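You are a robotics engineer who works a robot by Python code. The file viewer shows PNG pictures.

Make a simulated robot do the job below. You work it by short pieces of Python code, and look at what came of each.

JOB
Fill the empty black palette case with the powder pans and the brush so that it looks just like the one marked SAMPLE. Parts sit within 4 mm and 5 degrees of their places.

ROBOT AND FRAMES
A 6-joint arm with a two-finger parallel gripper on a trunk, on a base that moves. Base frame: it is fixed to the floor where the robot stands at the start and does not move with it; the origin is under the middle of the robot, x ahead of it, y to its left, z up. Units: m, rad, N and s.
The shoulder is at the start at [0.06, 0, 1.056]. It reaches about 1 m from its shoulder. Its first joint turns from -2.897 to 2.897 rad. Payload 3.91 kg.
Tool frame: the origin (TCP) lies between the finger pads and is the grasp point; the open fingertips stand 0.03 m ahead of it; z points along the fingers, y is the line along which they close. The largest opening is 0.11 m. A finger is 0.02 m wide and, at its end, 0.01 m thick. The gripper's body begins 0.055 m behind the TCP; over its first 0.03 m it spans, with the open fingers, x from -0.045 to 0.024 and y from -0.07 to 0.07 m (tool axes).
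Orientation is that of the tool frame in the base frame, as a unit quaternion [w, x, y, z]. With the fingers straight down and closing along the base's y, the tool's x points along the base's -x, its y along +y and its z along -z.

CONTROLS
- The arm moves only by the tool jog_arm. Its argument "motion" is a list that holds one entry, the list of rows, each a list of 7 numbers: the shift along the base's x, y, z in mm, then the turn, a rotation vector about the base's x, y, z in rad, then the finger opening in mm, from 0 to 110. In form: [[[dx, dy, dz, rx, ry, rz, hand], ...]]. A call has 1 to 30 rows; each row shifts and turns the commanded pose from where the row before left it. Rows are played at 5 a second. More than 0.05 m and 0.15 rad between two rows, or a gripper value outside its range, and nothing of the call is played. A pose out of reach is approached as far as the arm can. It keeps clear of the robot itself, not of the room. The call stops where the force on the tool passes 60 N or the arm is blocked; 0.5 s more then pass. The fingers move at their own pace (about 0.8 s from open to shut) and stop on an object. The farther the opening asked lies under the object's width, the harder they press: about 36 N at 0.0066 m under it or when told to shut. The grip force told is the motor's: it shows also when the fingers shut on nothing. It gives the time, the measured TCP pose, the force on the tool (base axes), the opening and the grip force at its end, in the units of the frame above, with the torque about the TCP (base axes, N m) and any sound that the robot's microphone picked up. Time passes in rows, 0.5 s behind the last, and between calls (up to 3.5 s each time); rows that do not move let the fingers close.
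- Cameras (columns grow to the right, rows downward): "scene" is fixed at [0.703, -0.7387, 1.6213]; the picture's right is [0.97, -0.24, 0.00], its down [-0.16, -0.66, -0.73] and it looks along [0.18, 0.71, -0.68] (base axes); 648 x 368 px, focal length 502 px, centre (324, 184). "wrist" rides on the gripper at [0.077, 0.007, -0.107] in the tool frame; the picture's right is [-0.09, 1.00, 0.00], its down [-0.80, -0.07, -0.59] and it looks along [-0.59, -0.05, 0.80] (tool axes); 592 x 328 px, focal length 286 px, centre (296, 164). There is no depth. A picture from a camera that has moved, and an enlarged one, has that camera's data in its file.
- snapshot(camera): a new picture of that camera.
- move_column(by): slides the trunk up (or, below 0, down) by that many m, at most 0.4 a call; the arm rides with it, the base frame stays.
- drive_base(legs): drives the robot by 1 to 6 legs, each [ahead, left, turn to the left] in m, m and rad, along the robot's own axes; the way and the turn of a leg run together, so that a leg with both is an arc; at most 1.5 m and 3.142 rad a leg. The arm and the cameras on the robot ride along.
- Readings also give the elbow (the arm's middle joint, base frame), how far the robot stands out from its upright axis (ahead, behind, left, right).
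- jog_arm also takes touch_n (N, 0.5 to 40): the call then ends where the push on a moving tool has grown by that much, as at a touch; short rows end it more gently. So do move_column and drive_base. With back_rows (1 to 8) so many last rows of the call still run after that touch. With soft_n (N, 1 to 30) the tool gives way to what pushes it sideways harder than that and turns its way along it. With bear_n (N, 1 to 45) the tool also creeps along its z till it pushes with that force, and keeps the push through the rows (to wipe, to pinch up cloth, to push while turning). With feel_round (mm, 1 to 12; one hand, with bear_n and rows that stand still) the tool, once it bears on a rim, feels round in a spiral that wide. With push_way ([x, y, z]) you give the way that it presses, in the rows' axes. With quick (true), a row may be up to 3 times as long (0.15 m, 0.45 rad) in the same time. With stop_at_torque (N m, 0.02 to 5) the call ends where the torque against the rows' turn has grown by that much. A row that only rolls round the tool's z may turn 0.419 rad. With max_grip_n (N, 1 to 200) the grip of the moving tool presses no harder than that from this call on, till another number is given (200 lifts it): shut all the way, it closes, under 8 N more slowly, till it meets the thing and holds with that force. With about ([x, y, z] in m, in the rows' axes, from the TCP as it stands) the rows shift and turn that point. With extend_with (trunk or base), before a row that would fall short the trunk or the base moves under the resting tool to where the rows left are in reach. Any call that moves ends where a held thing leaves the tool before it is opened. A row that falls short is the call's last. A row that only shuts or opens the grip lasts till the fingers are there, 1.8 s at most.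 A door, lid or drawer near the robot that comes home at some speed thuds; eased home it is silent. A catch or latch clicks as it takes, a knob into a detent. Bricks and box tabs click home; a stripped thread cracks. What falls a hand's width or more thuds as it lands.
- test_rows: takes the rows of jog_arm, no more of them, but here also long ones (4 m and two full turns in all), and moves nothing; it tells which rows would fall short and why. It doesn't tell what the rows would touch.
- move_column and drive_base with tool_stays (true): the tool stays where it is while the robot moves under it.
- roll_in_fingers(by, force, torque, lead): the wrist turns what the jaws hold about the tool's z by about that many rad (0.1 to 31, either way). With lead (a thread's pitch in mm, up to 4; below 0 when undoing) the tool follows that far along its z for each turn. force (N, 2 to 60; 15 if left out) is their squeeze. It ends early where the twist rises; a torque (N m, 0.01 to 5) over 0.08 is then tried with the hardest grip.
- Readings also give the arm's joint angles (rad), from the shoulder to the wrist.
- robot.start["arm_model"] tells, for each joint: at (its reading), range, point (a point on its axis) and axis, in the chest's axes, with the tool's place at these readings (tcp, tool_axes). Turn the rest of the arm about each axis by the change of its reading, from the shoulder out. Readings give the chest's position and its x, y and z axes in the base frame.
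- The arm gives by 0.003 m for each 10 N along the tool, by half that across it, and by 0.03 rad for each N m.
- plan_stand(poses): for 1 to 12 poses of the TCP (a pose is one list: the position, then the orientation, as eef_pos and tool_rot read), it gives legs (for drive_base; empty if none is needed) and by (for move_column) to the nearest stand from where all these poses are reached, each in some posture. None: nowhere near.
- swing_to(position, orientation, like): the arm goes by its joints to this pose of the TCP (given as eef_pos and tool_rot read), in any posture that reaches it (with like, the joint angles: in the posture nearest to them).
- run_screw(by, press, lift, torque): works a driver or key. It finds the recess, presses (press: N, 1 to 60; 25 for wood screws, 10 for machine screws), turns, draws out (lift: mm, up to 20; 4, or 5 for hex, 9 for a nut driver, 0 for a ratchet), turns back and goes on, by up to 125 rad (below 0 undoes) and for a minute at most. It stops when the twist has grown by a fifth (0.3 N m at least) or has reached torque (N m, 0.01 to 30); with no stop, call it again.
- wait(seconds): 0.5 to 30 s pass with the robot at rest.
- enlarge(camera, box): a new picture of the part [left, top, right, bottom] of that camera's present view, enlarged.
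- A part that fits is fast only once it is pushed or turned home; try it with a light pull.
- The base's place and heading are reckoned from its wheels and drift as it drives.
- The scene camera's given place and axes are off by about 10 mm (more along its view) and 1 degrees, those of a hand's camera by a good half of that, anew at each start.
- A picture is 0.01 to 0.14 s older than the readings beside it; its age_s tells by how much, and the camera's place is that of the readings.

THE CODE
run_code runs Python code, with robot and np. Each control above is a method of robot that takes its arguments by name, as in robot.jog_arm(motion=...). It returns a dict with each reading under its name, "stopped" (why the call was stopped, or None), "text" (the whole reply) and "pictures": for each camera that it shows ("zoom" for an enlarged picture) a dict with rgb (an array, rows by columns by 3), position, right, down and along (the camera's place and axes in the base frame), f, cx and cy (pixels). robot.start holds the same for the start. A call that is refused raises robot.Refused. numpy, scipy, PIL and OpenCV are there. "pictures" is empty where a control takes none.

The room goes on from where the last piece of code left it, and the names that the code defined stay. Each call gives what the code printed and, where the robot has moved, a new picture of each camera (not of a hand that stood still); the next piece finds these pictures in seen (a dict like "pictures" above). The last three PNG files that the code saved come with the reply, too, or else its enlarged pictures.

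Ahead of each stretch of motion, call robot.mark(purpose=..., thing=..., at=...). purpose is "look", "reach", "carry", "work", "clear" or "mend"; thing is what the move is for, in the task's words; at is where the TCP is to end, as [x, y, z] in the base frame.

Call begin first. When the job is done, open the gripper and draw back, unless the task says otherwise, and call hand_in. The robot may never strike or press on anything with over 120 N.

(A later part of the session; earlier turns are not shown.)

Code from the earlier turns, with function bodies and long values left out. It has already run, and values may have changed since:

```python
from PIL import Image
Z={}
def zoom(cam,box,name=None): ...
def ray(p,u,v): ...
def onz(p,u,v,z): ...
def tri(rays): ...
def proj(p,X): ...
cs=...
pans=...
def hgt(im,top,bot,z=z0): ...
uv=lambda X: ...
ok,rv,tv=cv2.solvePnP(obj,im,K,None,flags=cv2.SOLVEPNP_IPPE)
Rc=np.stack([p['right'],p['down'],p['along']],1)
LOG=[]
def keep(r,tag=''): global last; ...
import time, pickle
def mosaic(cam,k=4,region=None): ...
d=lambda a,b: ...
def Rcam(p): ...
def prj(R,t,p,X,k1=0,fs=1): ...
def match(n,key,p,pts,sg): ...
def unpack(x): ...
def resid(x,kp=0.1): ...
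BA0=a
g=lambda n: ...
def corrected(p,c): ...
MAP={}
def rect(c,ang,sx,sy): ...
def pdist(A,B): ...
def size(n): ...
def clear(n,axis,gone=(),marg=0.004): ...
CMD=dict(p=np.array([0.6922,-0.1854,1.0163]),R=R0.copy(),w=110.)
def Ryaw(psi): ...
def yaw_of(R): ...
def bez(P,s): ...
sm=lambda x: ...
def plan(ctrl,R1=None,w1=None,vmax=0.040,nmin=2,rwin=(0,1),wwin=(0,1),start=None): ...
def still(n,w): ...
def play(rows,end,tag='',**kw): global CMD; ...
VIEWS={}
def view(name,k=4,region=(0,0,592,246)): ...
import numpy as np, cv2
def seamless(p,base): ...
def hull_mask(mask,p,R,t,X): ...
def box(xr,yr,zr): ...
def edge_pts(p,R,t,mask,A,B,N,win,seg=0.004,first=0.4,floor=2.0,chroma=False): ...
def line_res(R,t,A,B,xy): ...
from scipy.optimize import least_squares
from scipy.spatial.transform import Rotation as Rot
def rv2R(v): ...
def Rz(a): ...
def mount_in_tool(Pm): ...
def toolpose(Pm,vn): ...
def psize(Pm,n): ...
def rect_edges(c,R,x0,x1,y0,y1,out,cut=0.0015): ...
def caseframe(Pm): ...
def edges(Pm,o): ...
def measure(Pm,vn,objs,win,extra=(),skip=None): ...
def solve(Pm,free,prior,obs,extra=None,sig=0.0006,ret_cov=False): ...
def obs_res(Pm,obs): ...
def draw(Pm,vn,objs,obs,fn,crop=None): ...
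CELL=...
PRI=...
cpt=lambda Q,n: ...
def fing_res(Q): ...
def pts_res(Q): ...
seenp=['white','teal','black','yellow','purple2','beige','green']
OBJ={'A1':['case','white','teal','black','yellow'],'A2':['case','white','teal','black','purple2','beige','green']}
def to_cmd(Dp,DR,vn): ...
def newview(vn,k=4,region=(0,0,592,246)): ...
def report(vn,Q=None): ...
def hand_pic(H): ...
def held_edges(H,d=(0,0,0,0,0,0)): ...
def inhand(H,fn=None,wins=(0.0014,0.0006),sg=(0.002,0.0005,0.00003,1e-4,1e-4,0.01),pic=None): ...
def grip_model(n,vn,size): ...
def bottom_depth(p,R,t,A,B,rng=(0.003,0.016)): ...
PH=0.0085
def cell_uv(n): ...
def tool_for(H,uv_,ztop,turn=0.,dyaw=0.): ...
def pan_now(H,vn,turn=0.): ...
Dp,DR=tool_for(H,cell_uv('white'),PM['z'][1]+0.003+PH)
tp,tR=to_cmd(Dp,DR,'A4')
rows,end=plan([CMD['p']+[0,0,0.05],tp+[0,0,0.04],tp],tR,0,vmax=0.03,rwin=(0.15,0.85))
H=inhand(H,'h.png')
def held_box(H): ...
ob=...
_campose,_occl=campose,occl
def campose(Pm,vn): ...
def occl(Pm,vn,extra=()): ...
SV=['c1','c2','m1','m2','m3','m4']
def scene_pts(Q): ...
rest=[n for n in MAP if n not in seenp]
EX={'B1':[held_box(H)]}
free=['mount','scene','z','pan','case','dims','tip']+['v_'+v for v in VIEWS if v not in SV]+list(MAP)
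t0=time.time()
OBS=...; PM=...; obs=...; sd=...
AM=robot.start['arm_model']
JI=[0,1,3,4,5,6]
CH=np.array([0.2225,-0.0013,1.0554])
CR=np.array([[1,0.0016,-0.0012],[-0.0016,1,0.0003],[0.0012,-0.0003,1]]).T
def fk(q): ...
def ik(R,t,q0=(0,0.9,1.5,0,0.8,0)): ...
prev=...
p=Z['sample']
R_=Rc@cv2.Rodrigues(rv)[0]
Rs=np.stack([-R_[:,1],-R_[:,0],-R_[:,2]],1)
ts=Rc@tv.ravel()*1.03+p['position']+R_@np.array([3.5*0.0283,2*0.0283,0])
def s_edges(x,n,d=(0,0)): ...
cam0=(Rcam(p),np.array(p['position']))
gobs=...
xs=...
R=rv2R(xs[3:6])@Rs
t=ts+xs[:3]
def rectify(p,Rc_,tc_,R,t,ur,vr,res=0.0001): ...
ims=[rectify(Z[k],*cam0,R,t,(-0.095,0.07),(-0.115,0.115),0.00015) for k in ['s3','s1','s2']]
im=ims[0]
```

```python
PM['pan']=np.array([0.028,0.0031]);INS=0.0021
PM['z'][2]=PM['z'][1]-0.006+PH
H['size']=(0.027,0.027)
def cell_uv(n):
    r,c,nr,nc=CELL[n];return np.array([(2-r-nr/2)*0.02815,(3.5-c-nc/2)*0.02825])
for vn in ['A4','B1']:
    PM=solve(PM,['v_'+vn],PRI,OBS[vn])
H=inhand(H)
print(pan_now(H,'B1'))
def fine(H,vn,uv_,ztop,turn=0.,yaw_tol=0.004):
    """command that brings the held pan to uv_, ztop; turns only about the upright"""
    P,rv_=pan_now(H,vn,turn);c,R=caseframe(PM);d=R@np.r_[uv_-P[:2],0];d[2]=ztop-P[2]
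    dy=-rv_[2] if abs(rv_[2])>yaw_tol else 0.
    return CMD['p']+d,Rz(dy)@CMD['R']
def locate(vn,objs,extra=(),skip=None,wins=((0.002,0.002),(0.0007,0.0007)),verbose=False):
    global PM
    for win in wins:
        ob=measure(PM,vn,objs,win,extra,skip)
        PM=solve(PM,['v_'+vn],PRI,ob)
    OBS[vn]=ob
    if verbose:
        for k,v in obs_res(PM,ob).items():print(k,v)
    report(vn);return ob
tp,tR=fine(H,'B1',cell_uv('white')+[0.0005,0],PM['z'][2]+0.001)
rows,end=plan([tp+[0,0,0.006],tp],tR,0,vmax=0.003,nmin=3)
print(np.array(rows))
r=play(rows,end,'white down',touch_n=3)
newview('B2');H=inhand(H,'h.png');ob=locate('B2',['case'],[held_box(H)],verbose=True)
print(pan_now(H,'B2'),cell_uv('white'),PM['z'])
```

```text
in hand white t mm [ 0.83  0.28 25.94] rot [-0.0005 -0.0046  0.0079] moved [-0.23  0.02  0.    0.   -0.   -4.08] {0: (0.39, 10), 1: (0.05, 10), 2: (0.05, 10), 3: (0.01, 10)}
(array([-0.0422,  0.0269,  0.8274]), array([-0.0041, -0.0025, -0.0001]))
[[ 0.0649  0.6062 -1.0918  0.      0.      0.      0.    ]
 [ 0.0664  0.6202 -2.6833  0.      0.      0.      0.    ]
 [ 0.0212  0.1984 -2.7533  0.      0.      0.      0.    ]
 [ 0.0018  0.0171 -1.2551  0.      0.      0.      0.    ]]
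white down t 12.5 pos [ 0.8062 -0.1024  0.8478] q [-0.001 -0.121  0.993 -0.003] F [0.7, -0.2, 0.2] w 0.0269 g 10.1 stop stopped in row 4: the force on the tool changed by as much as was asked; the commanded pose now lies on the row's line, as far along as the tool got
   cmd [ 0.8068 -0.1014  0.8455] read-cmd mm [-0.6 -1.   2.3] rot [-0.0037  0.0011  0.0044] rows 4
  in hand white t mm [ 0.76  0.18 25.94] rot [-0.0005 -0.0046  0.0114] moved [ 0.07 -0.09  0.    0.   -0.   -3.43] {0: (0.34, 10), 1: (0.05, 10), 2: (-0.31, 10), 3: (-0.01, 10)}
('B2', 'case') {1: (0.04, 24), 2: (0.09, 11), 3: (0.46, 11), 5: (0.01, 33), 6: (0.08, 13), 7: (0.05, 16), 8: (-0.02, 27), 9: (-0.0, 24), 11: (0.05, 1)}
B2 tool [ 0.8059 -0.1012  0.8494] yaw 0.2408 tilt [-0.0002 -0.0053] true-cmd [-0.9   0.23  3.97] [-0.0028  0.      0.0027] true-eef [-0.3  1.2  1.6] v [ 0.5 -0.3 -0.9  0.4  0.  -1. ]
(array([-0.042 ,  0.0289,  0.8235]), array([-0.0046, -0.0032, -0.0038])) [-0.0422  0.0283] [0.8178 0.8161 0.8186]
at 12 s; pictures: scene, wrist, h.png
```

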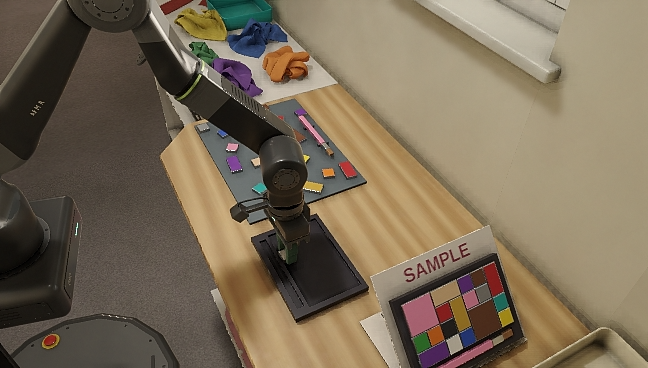

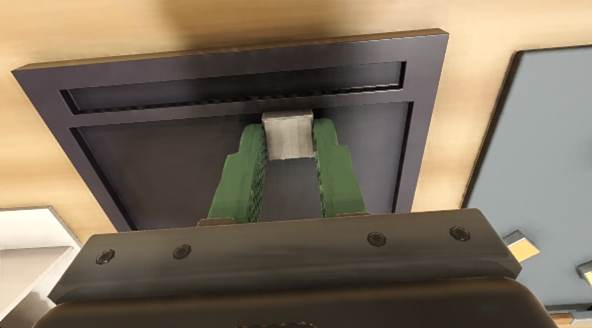

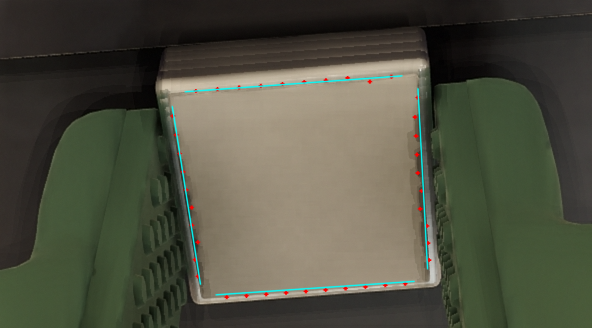

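```python
print(last['text'])
cr=lambda vn:cv2.resize(VIEWS[vn]['rgb'][410:670,1010:1300],None,fx=2.2,fy=2.2,interpolation=cv2.INTER_CUBIC)
Image.fromarray(np.hstack([cr('A4'),cr('B1'),cr('B2')])).save('cmp.png')
p=zoom('scene',[265,235,319,266],'sz')
p=zoom('wrist',[240,90,240+592/6,90+328/6],'wz1')
# apparent height of side faces, from the powder edge to the lower outline
def side_len(vn,o,i):
    R,t=campose(PM,vn);A,B,N=edges(PM,o)[i];p=VIEWS[vn]
    s=np.linspace(0.25,0.75,40);oo=np.arange(-0.001,0.016,0.0001)
    X=A+(B-A)*s[:,None,None]+N*oo[None,:,None];q=(prj(R,t,p,X)-0.5).astype(np.float32)
    f=cv2.remap(p['rgb'],q[...,0],q[...,1],cv2.INTER_LINEAR).astype(float).mean((0,2));M=(A+B)/2
    print(vn,o,i,'tan',round(((t-M)@N)/(t[2]-M[2]),3),'h',round(t[2]-M[2],3),' '.join('%.1f:%d'%(a*1000,b) for a,b in zip(oo[::3],f[::3])))
side_len('A2','purple2',3);side_len('A3','teal',1);side_len('A4','teal',1);side_len('A3','beige',3);side_len('A3','beige',1)
```

```text
time: 12.5
eef_pos: [0.8062, -0.1024, 0.8478]
tool_rot: [-0.001, -0.121, 0.993, -0.003]
ft_force: [0.7, -0.2, 0.2]
ft_torque: [0.01, 0.01, 0.03]
grip_width: 0.0269
gripper_force: 10.1
joint angles: [0.066, 0.937, 0.0, 1.447, -0.01, 0.756, -0.3]
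elbow: [0.5972, -0.0243, 1.3514]
joints allow a turn about the tool's z of: [3.316, -2.618]
trunk travel left (down, up): [-0.471, 0.069]
robot x, y, heading: [0.2182, -0.0056, 0.001]
stands out: [0.637, 0.28, 0.28, 0.28]
chest position: [0.2235, -0.0026, 1.0556]
chest axes: [[1.0, 0.0016, -0.0016], [-0.0016, 1.0, 0.0002], [0.0016, -0.0002, 1.0]]
stopped in row 4: the force on the tool changed by as much as was asked; the commanded pose now lies on the row's line, as far along as the tool got
A2 purple2 3 tan 0.716 h 0.197 -1.0:132 -0.7:132 -0.4:133 -0.1:112 0.2:100 0.5:192 0.8:221 1.1:175 1.4:165 1.7:110 2.0:102 2.3:90 2.6:90 2.9:90 3.2:90 3.5:90 3.8:90 4.1:89 4.4:87 4.7:84 5.0:82 5.3:78 5.6:75 5.9:71 6.2:68 6.5:63 6.8:57 7.1:47 7.4:19 7.7:24 8.0:40 8.3:71 8.6:88 8.9:95 9.2:99 9.5:101 9.8:103 10.1:105 10.4:106 10.7:108 11.0:110 11.3:112 11.6:113 11.9:114 12.2:115 12.5:116 12.8:117 13.1:117 13.4:118 13.7:119 14.0:120 14.3:120 14.6:121 14.9:121 15.2:121 15.5:121 15.8:122
A3 teal 1 tan 0.652 h 0.15 -1.0:88 -0.7:87 -0.4:85 -0.1:80 0.2:163 0.5:193 0.8:170 1.1:162 1.4:130 1.7:108 2.0:63 2.3:64 2.6:64 2.9:62 3.2:65 3.5:62 3.8:61 4.1:58 4.4:56 4.7:56 5.0:51 5.3:50 5.6:44 5.9:40 6.2:35 6.5:28 6.8:30 7.1:34 7.4:38 7.7:42 8.0:45 8.3:47 8.6:49 8.9:51 9.2:53 9.5:55 9.8:58 10.1:61 10.4:62 10.7:63 11.0:64 11.3:65 11.6:66 11.9:67 12.2:68 12.5:69 12.8:70 13.1:71 13.4:72 13.7:73 14.0:73 14.3:74 14.6:74 14.9:75 15.2:76 15.5:76 15.8:76
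A4 teal 1 tan 0.699 h 0.139 -1.0:95 -0.7:95 -0.4:91 -0.1:85 0.2:178 0.5:207 0.8:186 1.1:190 1.4:142 1.7:123 2.0:71 2.3:70 2.6:70 2.9:68 3.2:72 3.5:69 3.8:70 4.1:67 4.4:65 4.7:65 5.0:60 5.3:58 5.6:53 5.9:51 6.2:46 6.5:40 6.8:30 7.1:31 7.4:35 7.7:41 8.0:45 8.3:49 8.6:51 8.9:53 9.2:55 9.5:57 9.8:60 10.1:63 10.4:66 10.7:67 11.0:68 11.3:69 11.6:70 11.9:72 12.2:73 12.5:74 12.8:75 13.1:76 13.4:77 13.7:78 14.0:79 14.3:80 14.6:80 14.9:81 15.2:81 15.5:82 15.8:82
A3 beige 3 tan 0.827 h 0.15 -1.0:200 -0.7:200 -0.4:180 -0.1:141 0.2:182 0.5:198 0.8:176 1.1:179 1.4:137 1.7:123 2.0:92 2.3:90 2.6:91 2.9:90 3.2:90 3.5:90 3.8:90 4.1:89 4.4:89 4.7:88 5.0:86 5.3:83 5.6:80 5.9:76 6.2:73 6.5:70 6.8:67 7.1:63 7.4:60 7.7:46 8.0:17 8.3:22 8.6:32 8.9:56 9.2:78 9.5:84 9.8:88 10.1:91 10.4:93 10.7:95 11.0:96 11.3:98 11.6:99 11.9:101 12.2:102 12.5:102 12.8:102 13.1:102 13.4:102 13.7:102 14.0:102 14.3:102 14.6:102 14.9:103 15.2:102 15.5:103 15.8:102
A3 beige 1 tan 0.792 h 0.15 -1.0:200 -0.7:199 -0.4:206 -0.1:190 0.2:158 0.5:170 0.8:186 1.1:181 1.4:195 1.7:182 2.0:134 2.3:98 2.6:99 2.9:99 3.2:98 3.5:98 3.8:99 4.1:100 4.4:98 4.7:96 5.0:93 5.3:90 5.6:87 5.9:83 6.2:78 6.5:72 6.8:67 7.1:63 7.4:58 7.7:57 8.0:67 8.3:80 8.6:88 8.9:91 9.2:94 9.5:97 9.8:100 10.1:103 10.4:105 10.7:107 11.0:108 11.3:109 11.6:111 11.9:111 12.2:112 12.5:113 12.8:113 13.1:113 13.4:114 13.7:115 14.0:115 14.3:116 14.6:117 14.9:118 15.2:119 15.5:119 15.8:120
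at 12 s; pictures: cmp.png, sz.png, wz1.png
```

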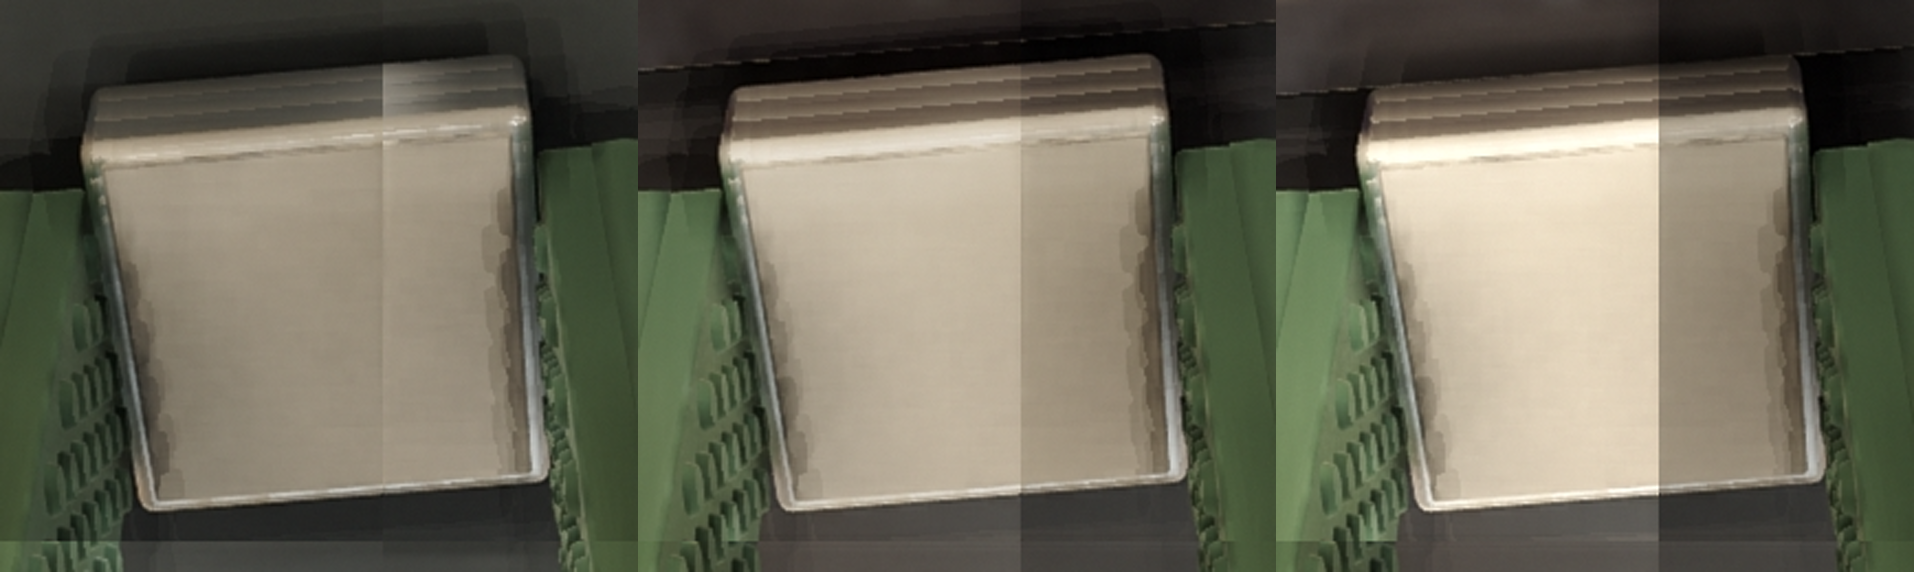

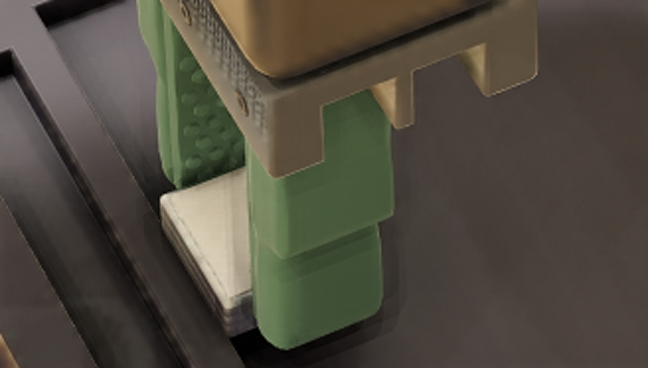

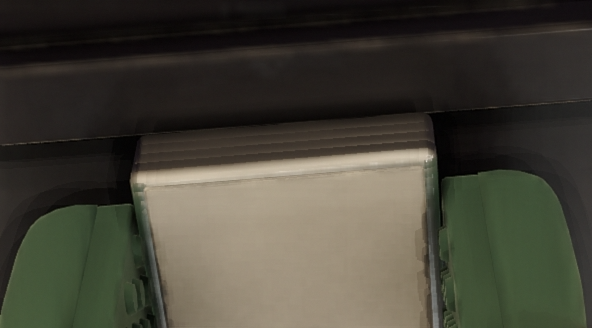

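```python
def resync(vn,prev):
    Rt,tt=toolpose(PM,prev);off=tt-VIEWS[prev]['cmd']['p']
    CMD['p']=toolpose(PM,vn)[1]-off;VIEWS[vn]['cmd']=dict(CMD)
resync('B2','B1')
PH=0.009;INS=0.0026;H['size']=(0.0275,0.0275);PM['z'][2]=PM['z'][1]-0.006+PH
c,R=caseframe(PM);d=R@np.array([0.6,-0.5,0])
rows=[[d[0],d[1],0,0,0,0,0]]+[[0,0,-1.0,0,0,0,0]]*5
rows=[[float(v) for v in q] for q in rows]
end=dict(CMD,p=CMD['p']+np.array(rows)[:,:3].sum(0)/1000)
r=play(rows,end,'white down',touch_n=4)
newview('B3');H=inhand(H,'h.png');ob=locate('B3',['case'],[held_box(H)],verbose=True,wins=((0.002,0.002),(0.001,0.001),(0.0006,0.0006)))
print(pan_now(H,'B3'),cell_uv('white'),PM['z'],r['ft_torque'])
p=zoom('scene',[265,235,319,266],'sz')
p=zoom('wrist',[240,90,240+592/6,90+328/6],'wz1')
```

```text
white down t 14.0 pos [ 0.8062 -0.1023  0.8476] q [-0.001 -0.121  0.993 -0.003] F [-0.2, 0.0, -0.5] w 0.0269 g 9.1 stop stopped in row 5: the force on the tool changed by as much as was asked; the commanded pose now lies on the row's line, as far along as the tool got
   cmd [ 0.8069 -0.1011  0.8444] read-cmd mm [-0.7 -1.2  3.2] rot [-0.0037  0.0011  0.0044] rows 6
  in hand white t mm [ 0.72  0.2  25.93] rot [-0.0005 -0.0046  0.0131] moved [ 0.03  0.02  0.    0.   -0.   -1.69] {0: (0.32, 10), 1: (0.06, 10), 2: (-0.15, 10), 3: (-0.06, 10)}
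('B3', 'case') {1: (0.04, 24), 2: (0.08, 11), 3: (0.03, 11), 5: (0.01, 33), 6: (0.1, 14), 7: (0.03, 16), 8: (-0.01, 27), 9: (0.01, 24), 11: (0.06, 1)}
B3 tool [ 0.8059 -0.1011  0.8492] yaw 0.2409 tilt [-0.0004 -0.0052] true-cmd [-1.    0.03  4.85] [-0.0027  0.0002  0.0027] true-eef [-0.3  1.2  1.6] v [ 0.5 -0.3 -0.9  0.5  0.2 -1. ]
(array([-0.042 ,  0.0291,  0.8233]), array([-0.0045, -0.0031, -0.0054])) [-0.0422  0.0283] [0.8178 0.8161 0.8191] [0.02, 0.0, -0.01]
at 14 s; pictures: scene, wrist, h.png, sz.png, wz1.png
```

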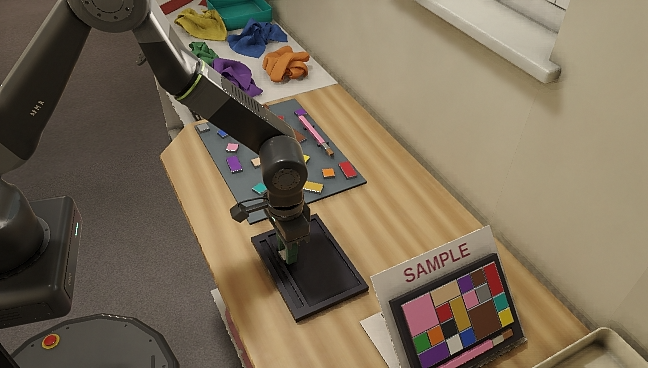

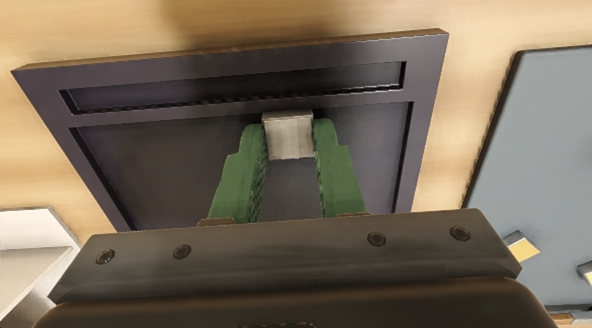

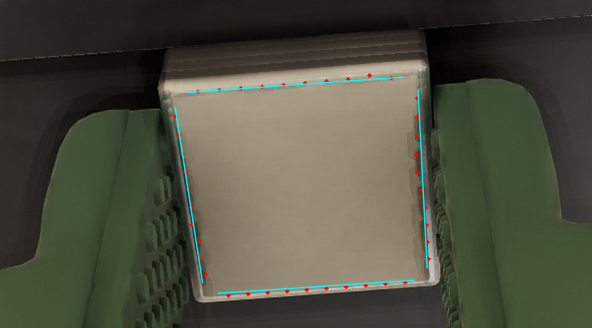

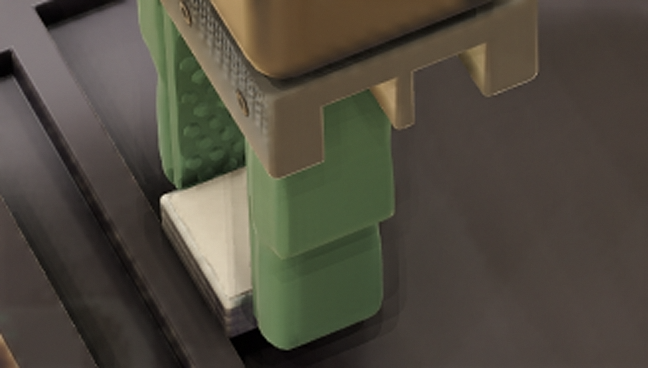

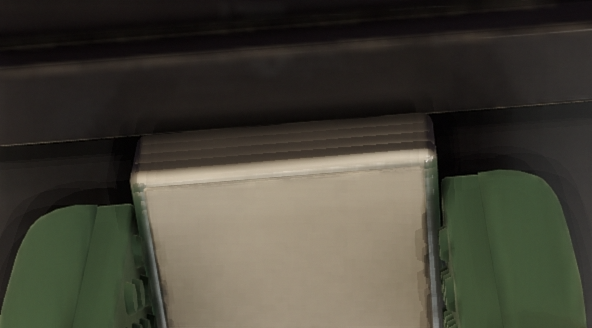

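```python
resync('B3','B1')
robot.mark(purpose='mend',thing='white powder pan',at=[0.8075,-0.1015,0.8432])
c,R=caseframe(PM);d=R@np.array([1.8,-0.8,0])
rows=[[d[0]*0.4,d[1]*0.4,1.2,0,0,0,0],[d[0]*0.6,d[1]*0.6,0.3,0,0,0,0],[0,0,-0.8,0,0,0,0]]+[[0,0,-1.6,0,0,0,0]]*4+[[0,0,-1.0,0,0,0,0]]*3
rows=[[float(v) for v in q] for q in rows]
end=dict(CMD,p=CMD['p']+np.array(rows)[:,:3].sum(0)/1000)
r=play(rows,end,'white down',touch_n=4)
newview('B4');H=inhand(H,'h.png');ob=locate('B4',['case'],[held_box(H)],verbose=True,wins=((0.002,0.002),(0.001,0.001),(0.0006,0.0006)))
print(pan_now(H,'B4'),cell_uv('white'),PM['z'],r['ft_torque'])
p=zoom('scene',[265,235,319,266],'sz')
p=zoom('wrist',[240,90,240+592/6,90+328/6],'wz1')
```

```text
white down t 16.3 pos [ 0.8075 -0.1029  0.8436] q [-0.001 -0.121  0.993 -0.003] F [0.8, 0.2, -0.6] w 0.0269 g 9.9 stop stopped in row 9: the force on the tool changed by as much as was asked; the commanded pose now lies on the row's line, as far along as the tool got
   cmd [ 0.8081 -0.101   0.8404] read-cmd mm [-0.6 -1.9  3.2] rot [-0.0037  0.0011  0.0044] rows 10
  in hand white t mm [ 0.43  0.18 25.93] rot [-0.0005 -0.0046  0.0117] moved [ 0.29 -0.01  0.   -0.   -0.    1.37] {0: (0.03, 10), 1: (0.32, 10), 2: (-0.16, 10), 3: (-0.01, 10)}
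('B4', 'case') {1: (0.04, 24), 2: (0.12, 10), 3: (0.41, 11), 5: (0.01, 32), 6: (0.06, 14), 7: (0.05, 15), 8: (0.0, 27), 9: (0.0, 23), 11: (0.05, 1)}
B4 tool [ 0.807  -0.1014  0.8438] yaw 0.2412 tilt [ 0.0001 -0.0043] true-cmd [-1.08 -0.44  3.4 ] [-0.0018 -0.0002  0.0031] true-eef [-0.5  1.5  0.2] v [ 0.6  0.4  0.2  1.9 -1.8 -0.2]
(array([-0.0406,  0.0285,  0.8179]), array([-0.0037, -0.0037, -0.0037])) [-0.0422  0.0283] [0.8178 0.8161 0.8191] [0.02, -0.01, -0.02]
at 16 s; pictures: scene, wrist, h.png, sz.png, wz1.png
```

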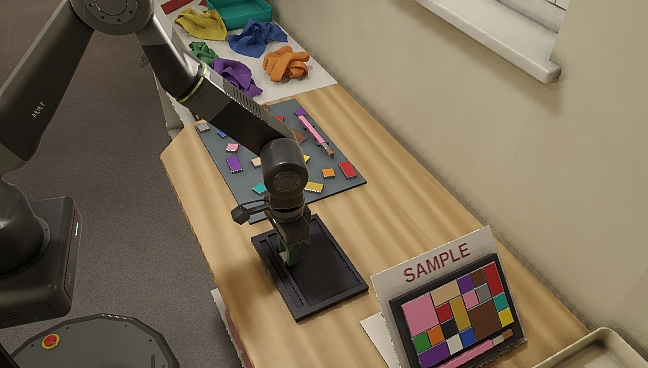

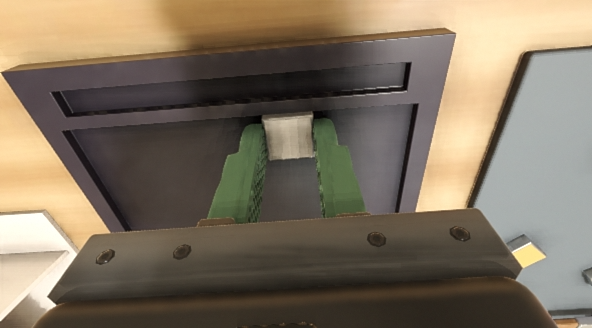

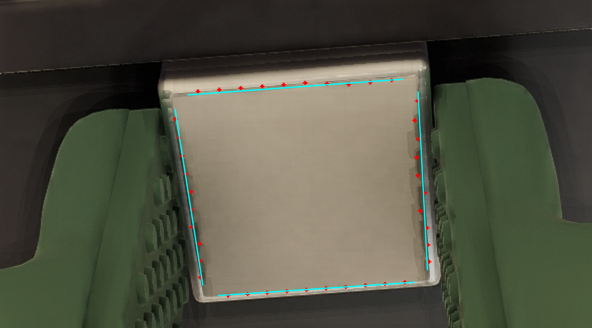

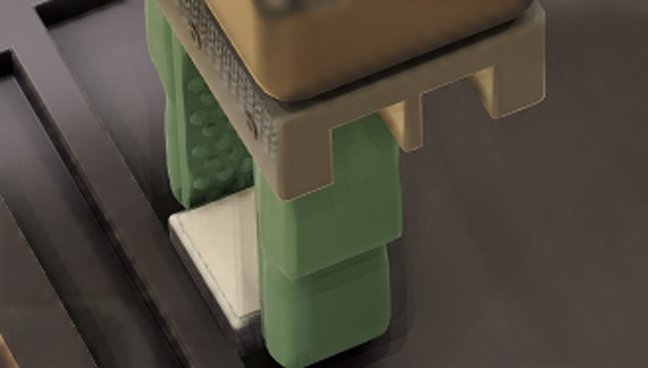

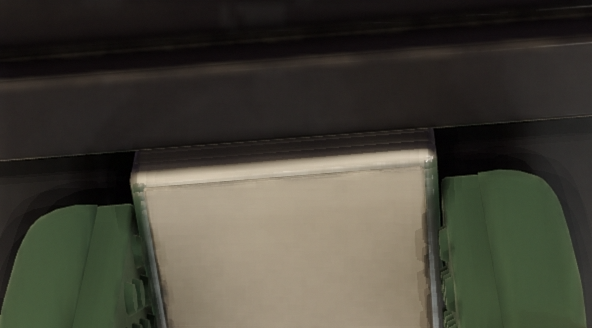

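```python
resync('B4','B1')
robot.mark(purpose='carry',thing='white powder pan',at=[0.806,-0.1017,0.8438])
c,R=caseframe(PM);d=R@np.array([-1.1,-0.2,0])
rows=[[d[0]*0.5,d[1]*0.5,0.2,0,0,0,0],[d[0]*0.5,d[1]*0.5,0,0,0,0,0]]
rows=[[float(v) for v in q] for q in rows]
end=dict(CMD,p=CMD['p']+np.array(rows)[:,:3].sum(0)/1000)
r=play(rows,end,'white to wall')
newview('B5');H=inhand(H,'h.png');ob=locate('B5',['case'],[held_box(H)],verbose=True,wins=((0.002,0.002),(0.001,0.001),(0.0006,0.0006)))
print(pan_now(H,'B5'),cell_uv('white'),PM['z'],r['ft_torque'])
p=zoom('scene',[265,235,319,266],'sz')
p=zoom('wrist',[240,90,240+592/6,90+328/6],'wz1')
```

```text
white to wall t 17.0 pos [ 0.808  -0.1028  0.8437] q [ 0.    -0.121  0.993 -0.003] F [-0.6, -0.5, -0.5] w 0.0269 g 9.6 stop None
   cmd [ 0.8063 -0.1014  0.844 ] read-cmd mm [ 1.7 -1.4 -0.3] rot [-0.0034 -0.0008  0.0044] rows 2
  in hand white t mm [ 0.43  0.21 25.93] rot [-0.0005 -0.0046  0.0063] moved [ 0.    0.03  0.   -0.   -0.    5.43] {0: (0.03, 10), 1: (0.35, 10), 2: (-0.46, 10), 3: (-0.04, 10)}
('B5', 'case') {1: (0.04, 24), 2: (0.09, 10), 3: (0.03, 11), 5: (0.0, 32), 6: (0.08, 14), 7: (0.04, 15), 8: (0.01, 27), 9: (0.01, 23), 11: (0.1, 1)}
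B5 tool [ 0.8067 -0.1022  0.8441] yaw 0.2405 tilt [ 0.0003 -0.006 ] true-cmd [ 0.34 -0.78  0.13] [-0.0034 -0.0004  0.0023] true-eef [-1.3  0.6  0.4] v [-0.6 -0.3  0.3 -0.   0.6  1. ]
(array([-0.0412,  0.0278,  0.8182]), array([-0.0054, -0.0035,  0.001 ])) [-0.0422  0.0283] [0.8178 0.8161 0.8191] [0.01, -0.03, -0.01]
at 17 s; pictures: scene, wrist, h.png, sz.png, wz1.png
```

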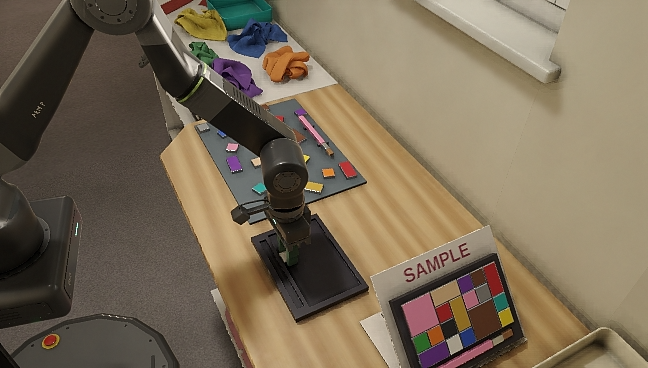

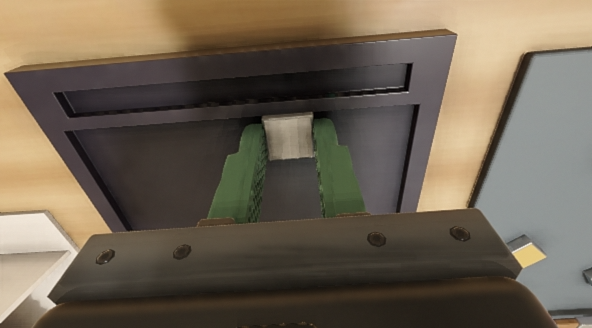

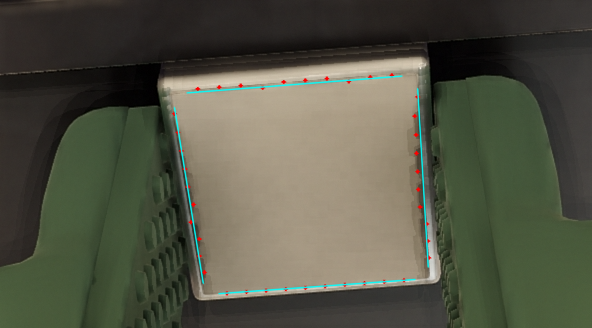

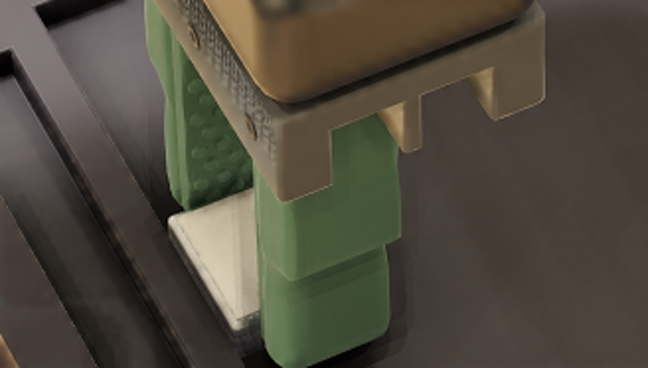

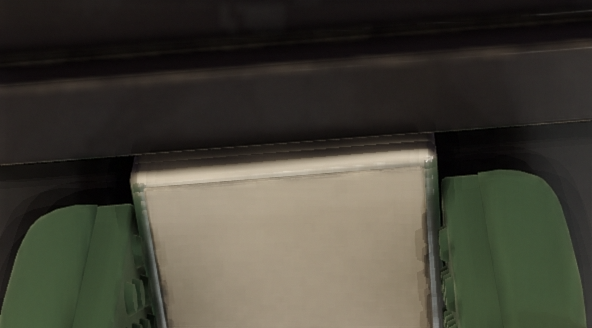

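```python
robot.mark(purpose='clear',thing='white powder pan',at=[float(v) for v in CMD['p']])
rows=still(2,36);r=play(rows,dict(CMD,w=36.),'release white')
newview('B6');PM['@white']=np.array([-0.0412,0.0278,0.]);PM['z'][2]=0.8182
ob=locate('B6',['case'],[held_box(H)],verbose=True,wins=((0.002,0.002),(0.001,0.001),(0.0006,0.0006)))
H2=inhand(H,'h.png')
p=zoom('scene',[265,235,319,266],'sz')
Z['B6s']=zoom('scene',[240,208,348,269])
```

```text
release white t 17.8 pos [ 0.8078 -0.1028  0.8433] q [-0.001 -0.121  0.993 -0.003] F [-0.2, 0.1, -0.7] w 0.0358 g 0.0 stop None
   cmd [ 0.8063 -0.1014  0.844 ] read-cmd mm [ 1.5 -1.4 -0.7] rot [-0.0037  0.0011  0.0044] rows 2
('B6', 'case') {1: (0.04, 24), 2: (0.09, 10), 3: (0.03, 10), 5: (0.01, 32), 6: (0.07, 14), 7: (0.04, 15), 8: (-0.01, 27), 9: (0.01, 23), 11: (0.1, 1)}
B6 tool [ 0.8065 -0.1022  0.8437] yaw 0.2404 tilt [-0.0006 -0.0056] true-cmd [ 0.15 -0.75 -0.28] [-0.0031  0.0005  0.0023] true-eef [-1.3  0.6  0.4] v [-0.6 -0.3  0.3 -0.   0.6  1. ]
  in hand white t mm [ 0.16  0.17 25.93] rot [-0.0005 -0.0046  0.0075] moved [ 0.27 -0.04 -0.    0.    0.   -1.28] {0: (-0.02, 10), 1: (-0.03, 7), 2: (0.12, 10), 3: (0.03, 10)}
at 18 s; pictures: scene, wrist, h.png, sz.png
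```

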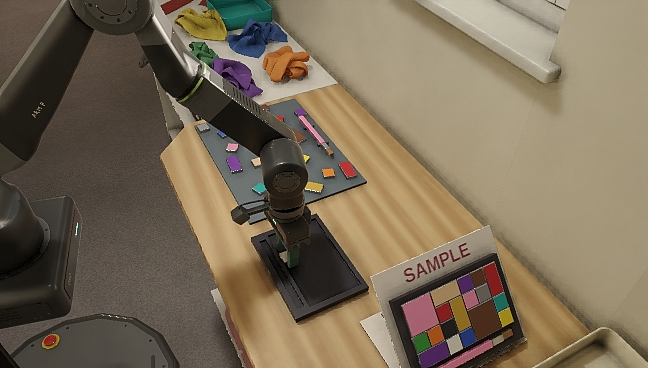

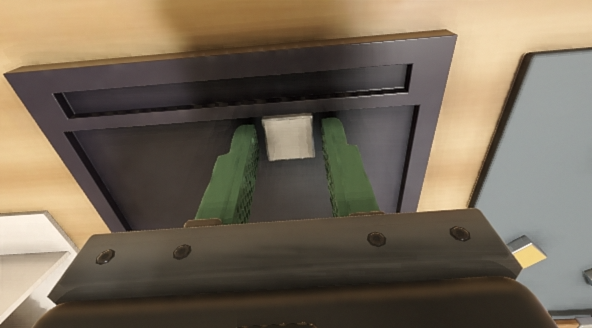

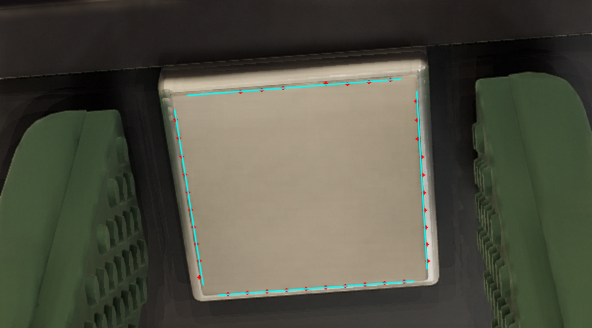

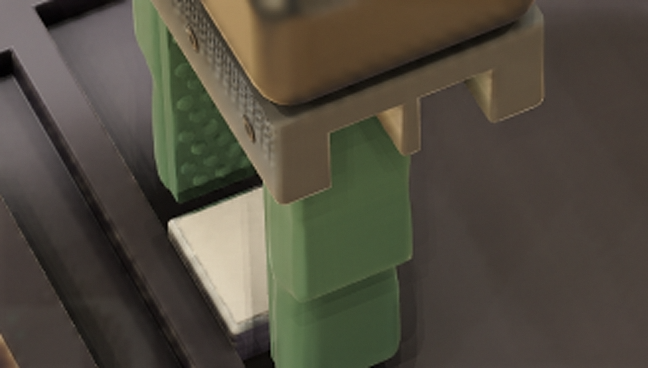

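```python
GONE=['white'];PLACED=['white']
def go_hover(n,psi,wopen,prev,lift=0.045):
    zt=PM['z'][0]+0.03+0.008
    robot.mark(purpose='reach',thing=NAME[n],at=[float(PM[n][0]),float(PM[n][1]),float(zt-0.012)])
    tp=np.r_[PM[n][:2],zt]-OFF;tR=Ryaw(psi-OFFY)
    rows,end=plan([CMD['p']+[0,0,lift+0.015],tp+[0,0,lift],tp],tR,wopen,vmax=0.042,rwin=(0.15,0.85),wwin=(0.2,0.7))
    return play(rows+still(2,wopen),end,'hover '+n)
NAME=dict(pink4='big pink powder pan',beige='beige powder pan',purple1='small purple powder pan',brown1='small brown powder pan',red2='long red powder pan',red1='small red powder pan',gold='gold powder pan',pink1='small pink powder pan',gray='gray powder pan',green='green powder pan',orange='orange powder pan',black='black powder pan',brown4='big brown powder pan',teal='teal powder pan',purple2='long purple powder pan',white='white powder pan',blue='blue powder pan',yellow='yellow powder pan',brush='brush')
OFF=np.array([-0.0004,0.,0.]);OFFY=0.0015
r=go_hover('blue',PM['blue'][2],36,'B6')
newview('C1')
vis=lambda:[n for n in MAP if n not in GONE]
for n in MAP:PRI[n]=(PM[n].copy(),np.array([.0015,.0015,.03]))
for win in [(0.002,0.002),(0.001,0.001),(0.0006,0.0006)]:
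    ob=measure(PM,'C1',vis(),win);sn=sorted({o[1] for o in ob})
    PM=solve(PM,['v_C1']+sn,PRI,ob)
OBS['C1']=ob;OBJ['C1']=sn
for k,v in obs_res(PM,ob).items():print(k,v,PM[k[1]])
report('C1');draw(PM,'C1',sn,ob,'d.png')
Image.open('d.png').crop((0,100,1900,984)).save('d.png')
p=zoom('wrist',[240,95,240+592/6,95+328/6],'wz1')
```

```text
hover blue t 21.7 pos [0.7271 0.3403 0.8555] q [-0.001 -0.222  0.975  0.   ] F [0.7, 0.3, -0.7] w 0.0358 g 0.0 stop None
   cmd [0.7272 0.3413 0.8558] read-cmd mm [-0.1 -1.  -0.3] rot [-0.0004  0.0019 -0.0024] rows 19
('C1', 'black') {0: (0.0, 3), 2: (0.0, 5)} [0.8266 0.1679 0.3716]
('C1', 'yellow') {1: (0.02, 3), 3: (0.0, 5)} [ 0.9017  0.1911 -0.6923]
('C1', 'gray') {0: (0.14, 7), 1: (0.04, 7), 2: (-0.02, 6), 3: (-0.13, 6)} [0.6756 0.3768 0.2772]
('C1', 'blue') {0: (-0.08, 6), 1: (-0.05, 6), 2: (-0.07, 7), 3: (-0.09, 7)} [0.7265 0.3412 0.4531]
('C1', 'pink4') {1: (0.0, 12), 3: (0.0, 4)} [ 0.7923  0.357  -0.4238]
('C1', 'pink1') {0: (0.1, 6), 1: (0.06, 7), 2: (0.06, 7), 3: (0.05, 5)} [ 0.7398  0.2742 -0.3981]
('C1', 'green') {0: (-0.04, 6), 1: (-0.04, 5), 2: (-0.05, 7), 3: (-0.03, 7)} [ 0.8063  0.2678 -0.3475]
('C1', 'beige') {0: (0.33, 7), 1: (0.05, 7), 2: (0.41, 15), 3: (0.04, 15)} [0.8066 0.2068 0.2323]
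('C1', 'purple2') {0: (0.02, 12), 1: (0.01, 12), 2: (-0.0, 6)} [0.7361 0.2097 0.1405]
C1 tool [0.7286 0.3409 0.8552] yaw 0.4466 tilt [-0.0028  0.0055] true-cmd [ 1.41 -0.39 -0.52] [ 0.0055  0.0029 -0.0035] true-eef [ 1.5  0.6 -0.3] v [ 1.  -0.3 -1.3  3.9  2.2  0.1]
at 22 s; pictures: scene, wrist, d.png, wz1.png
```

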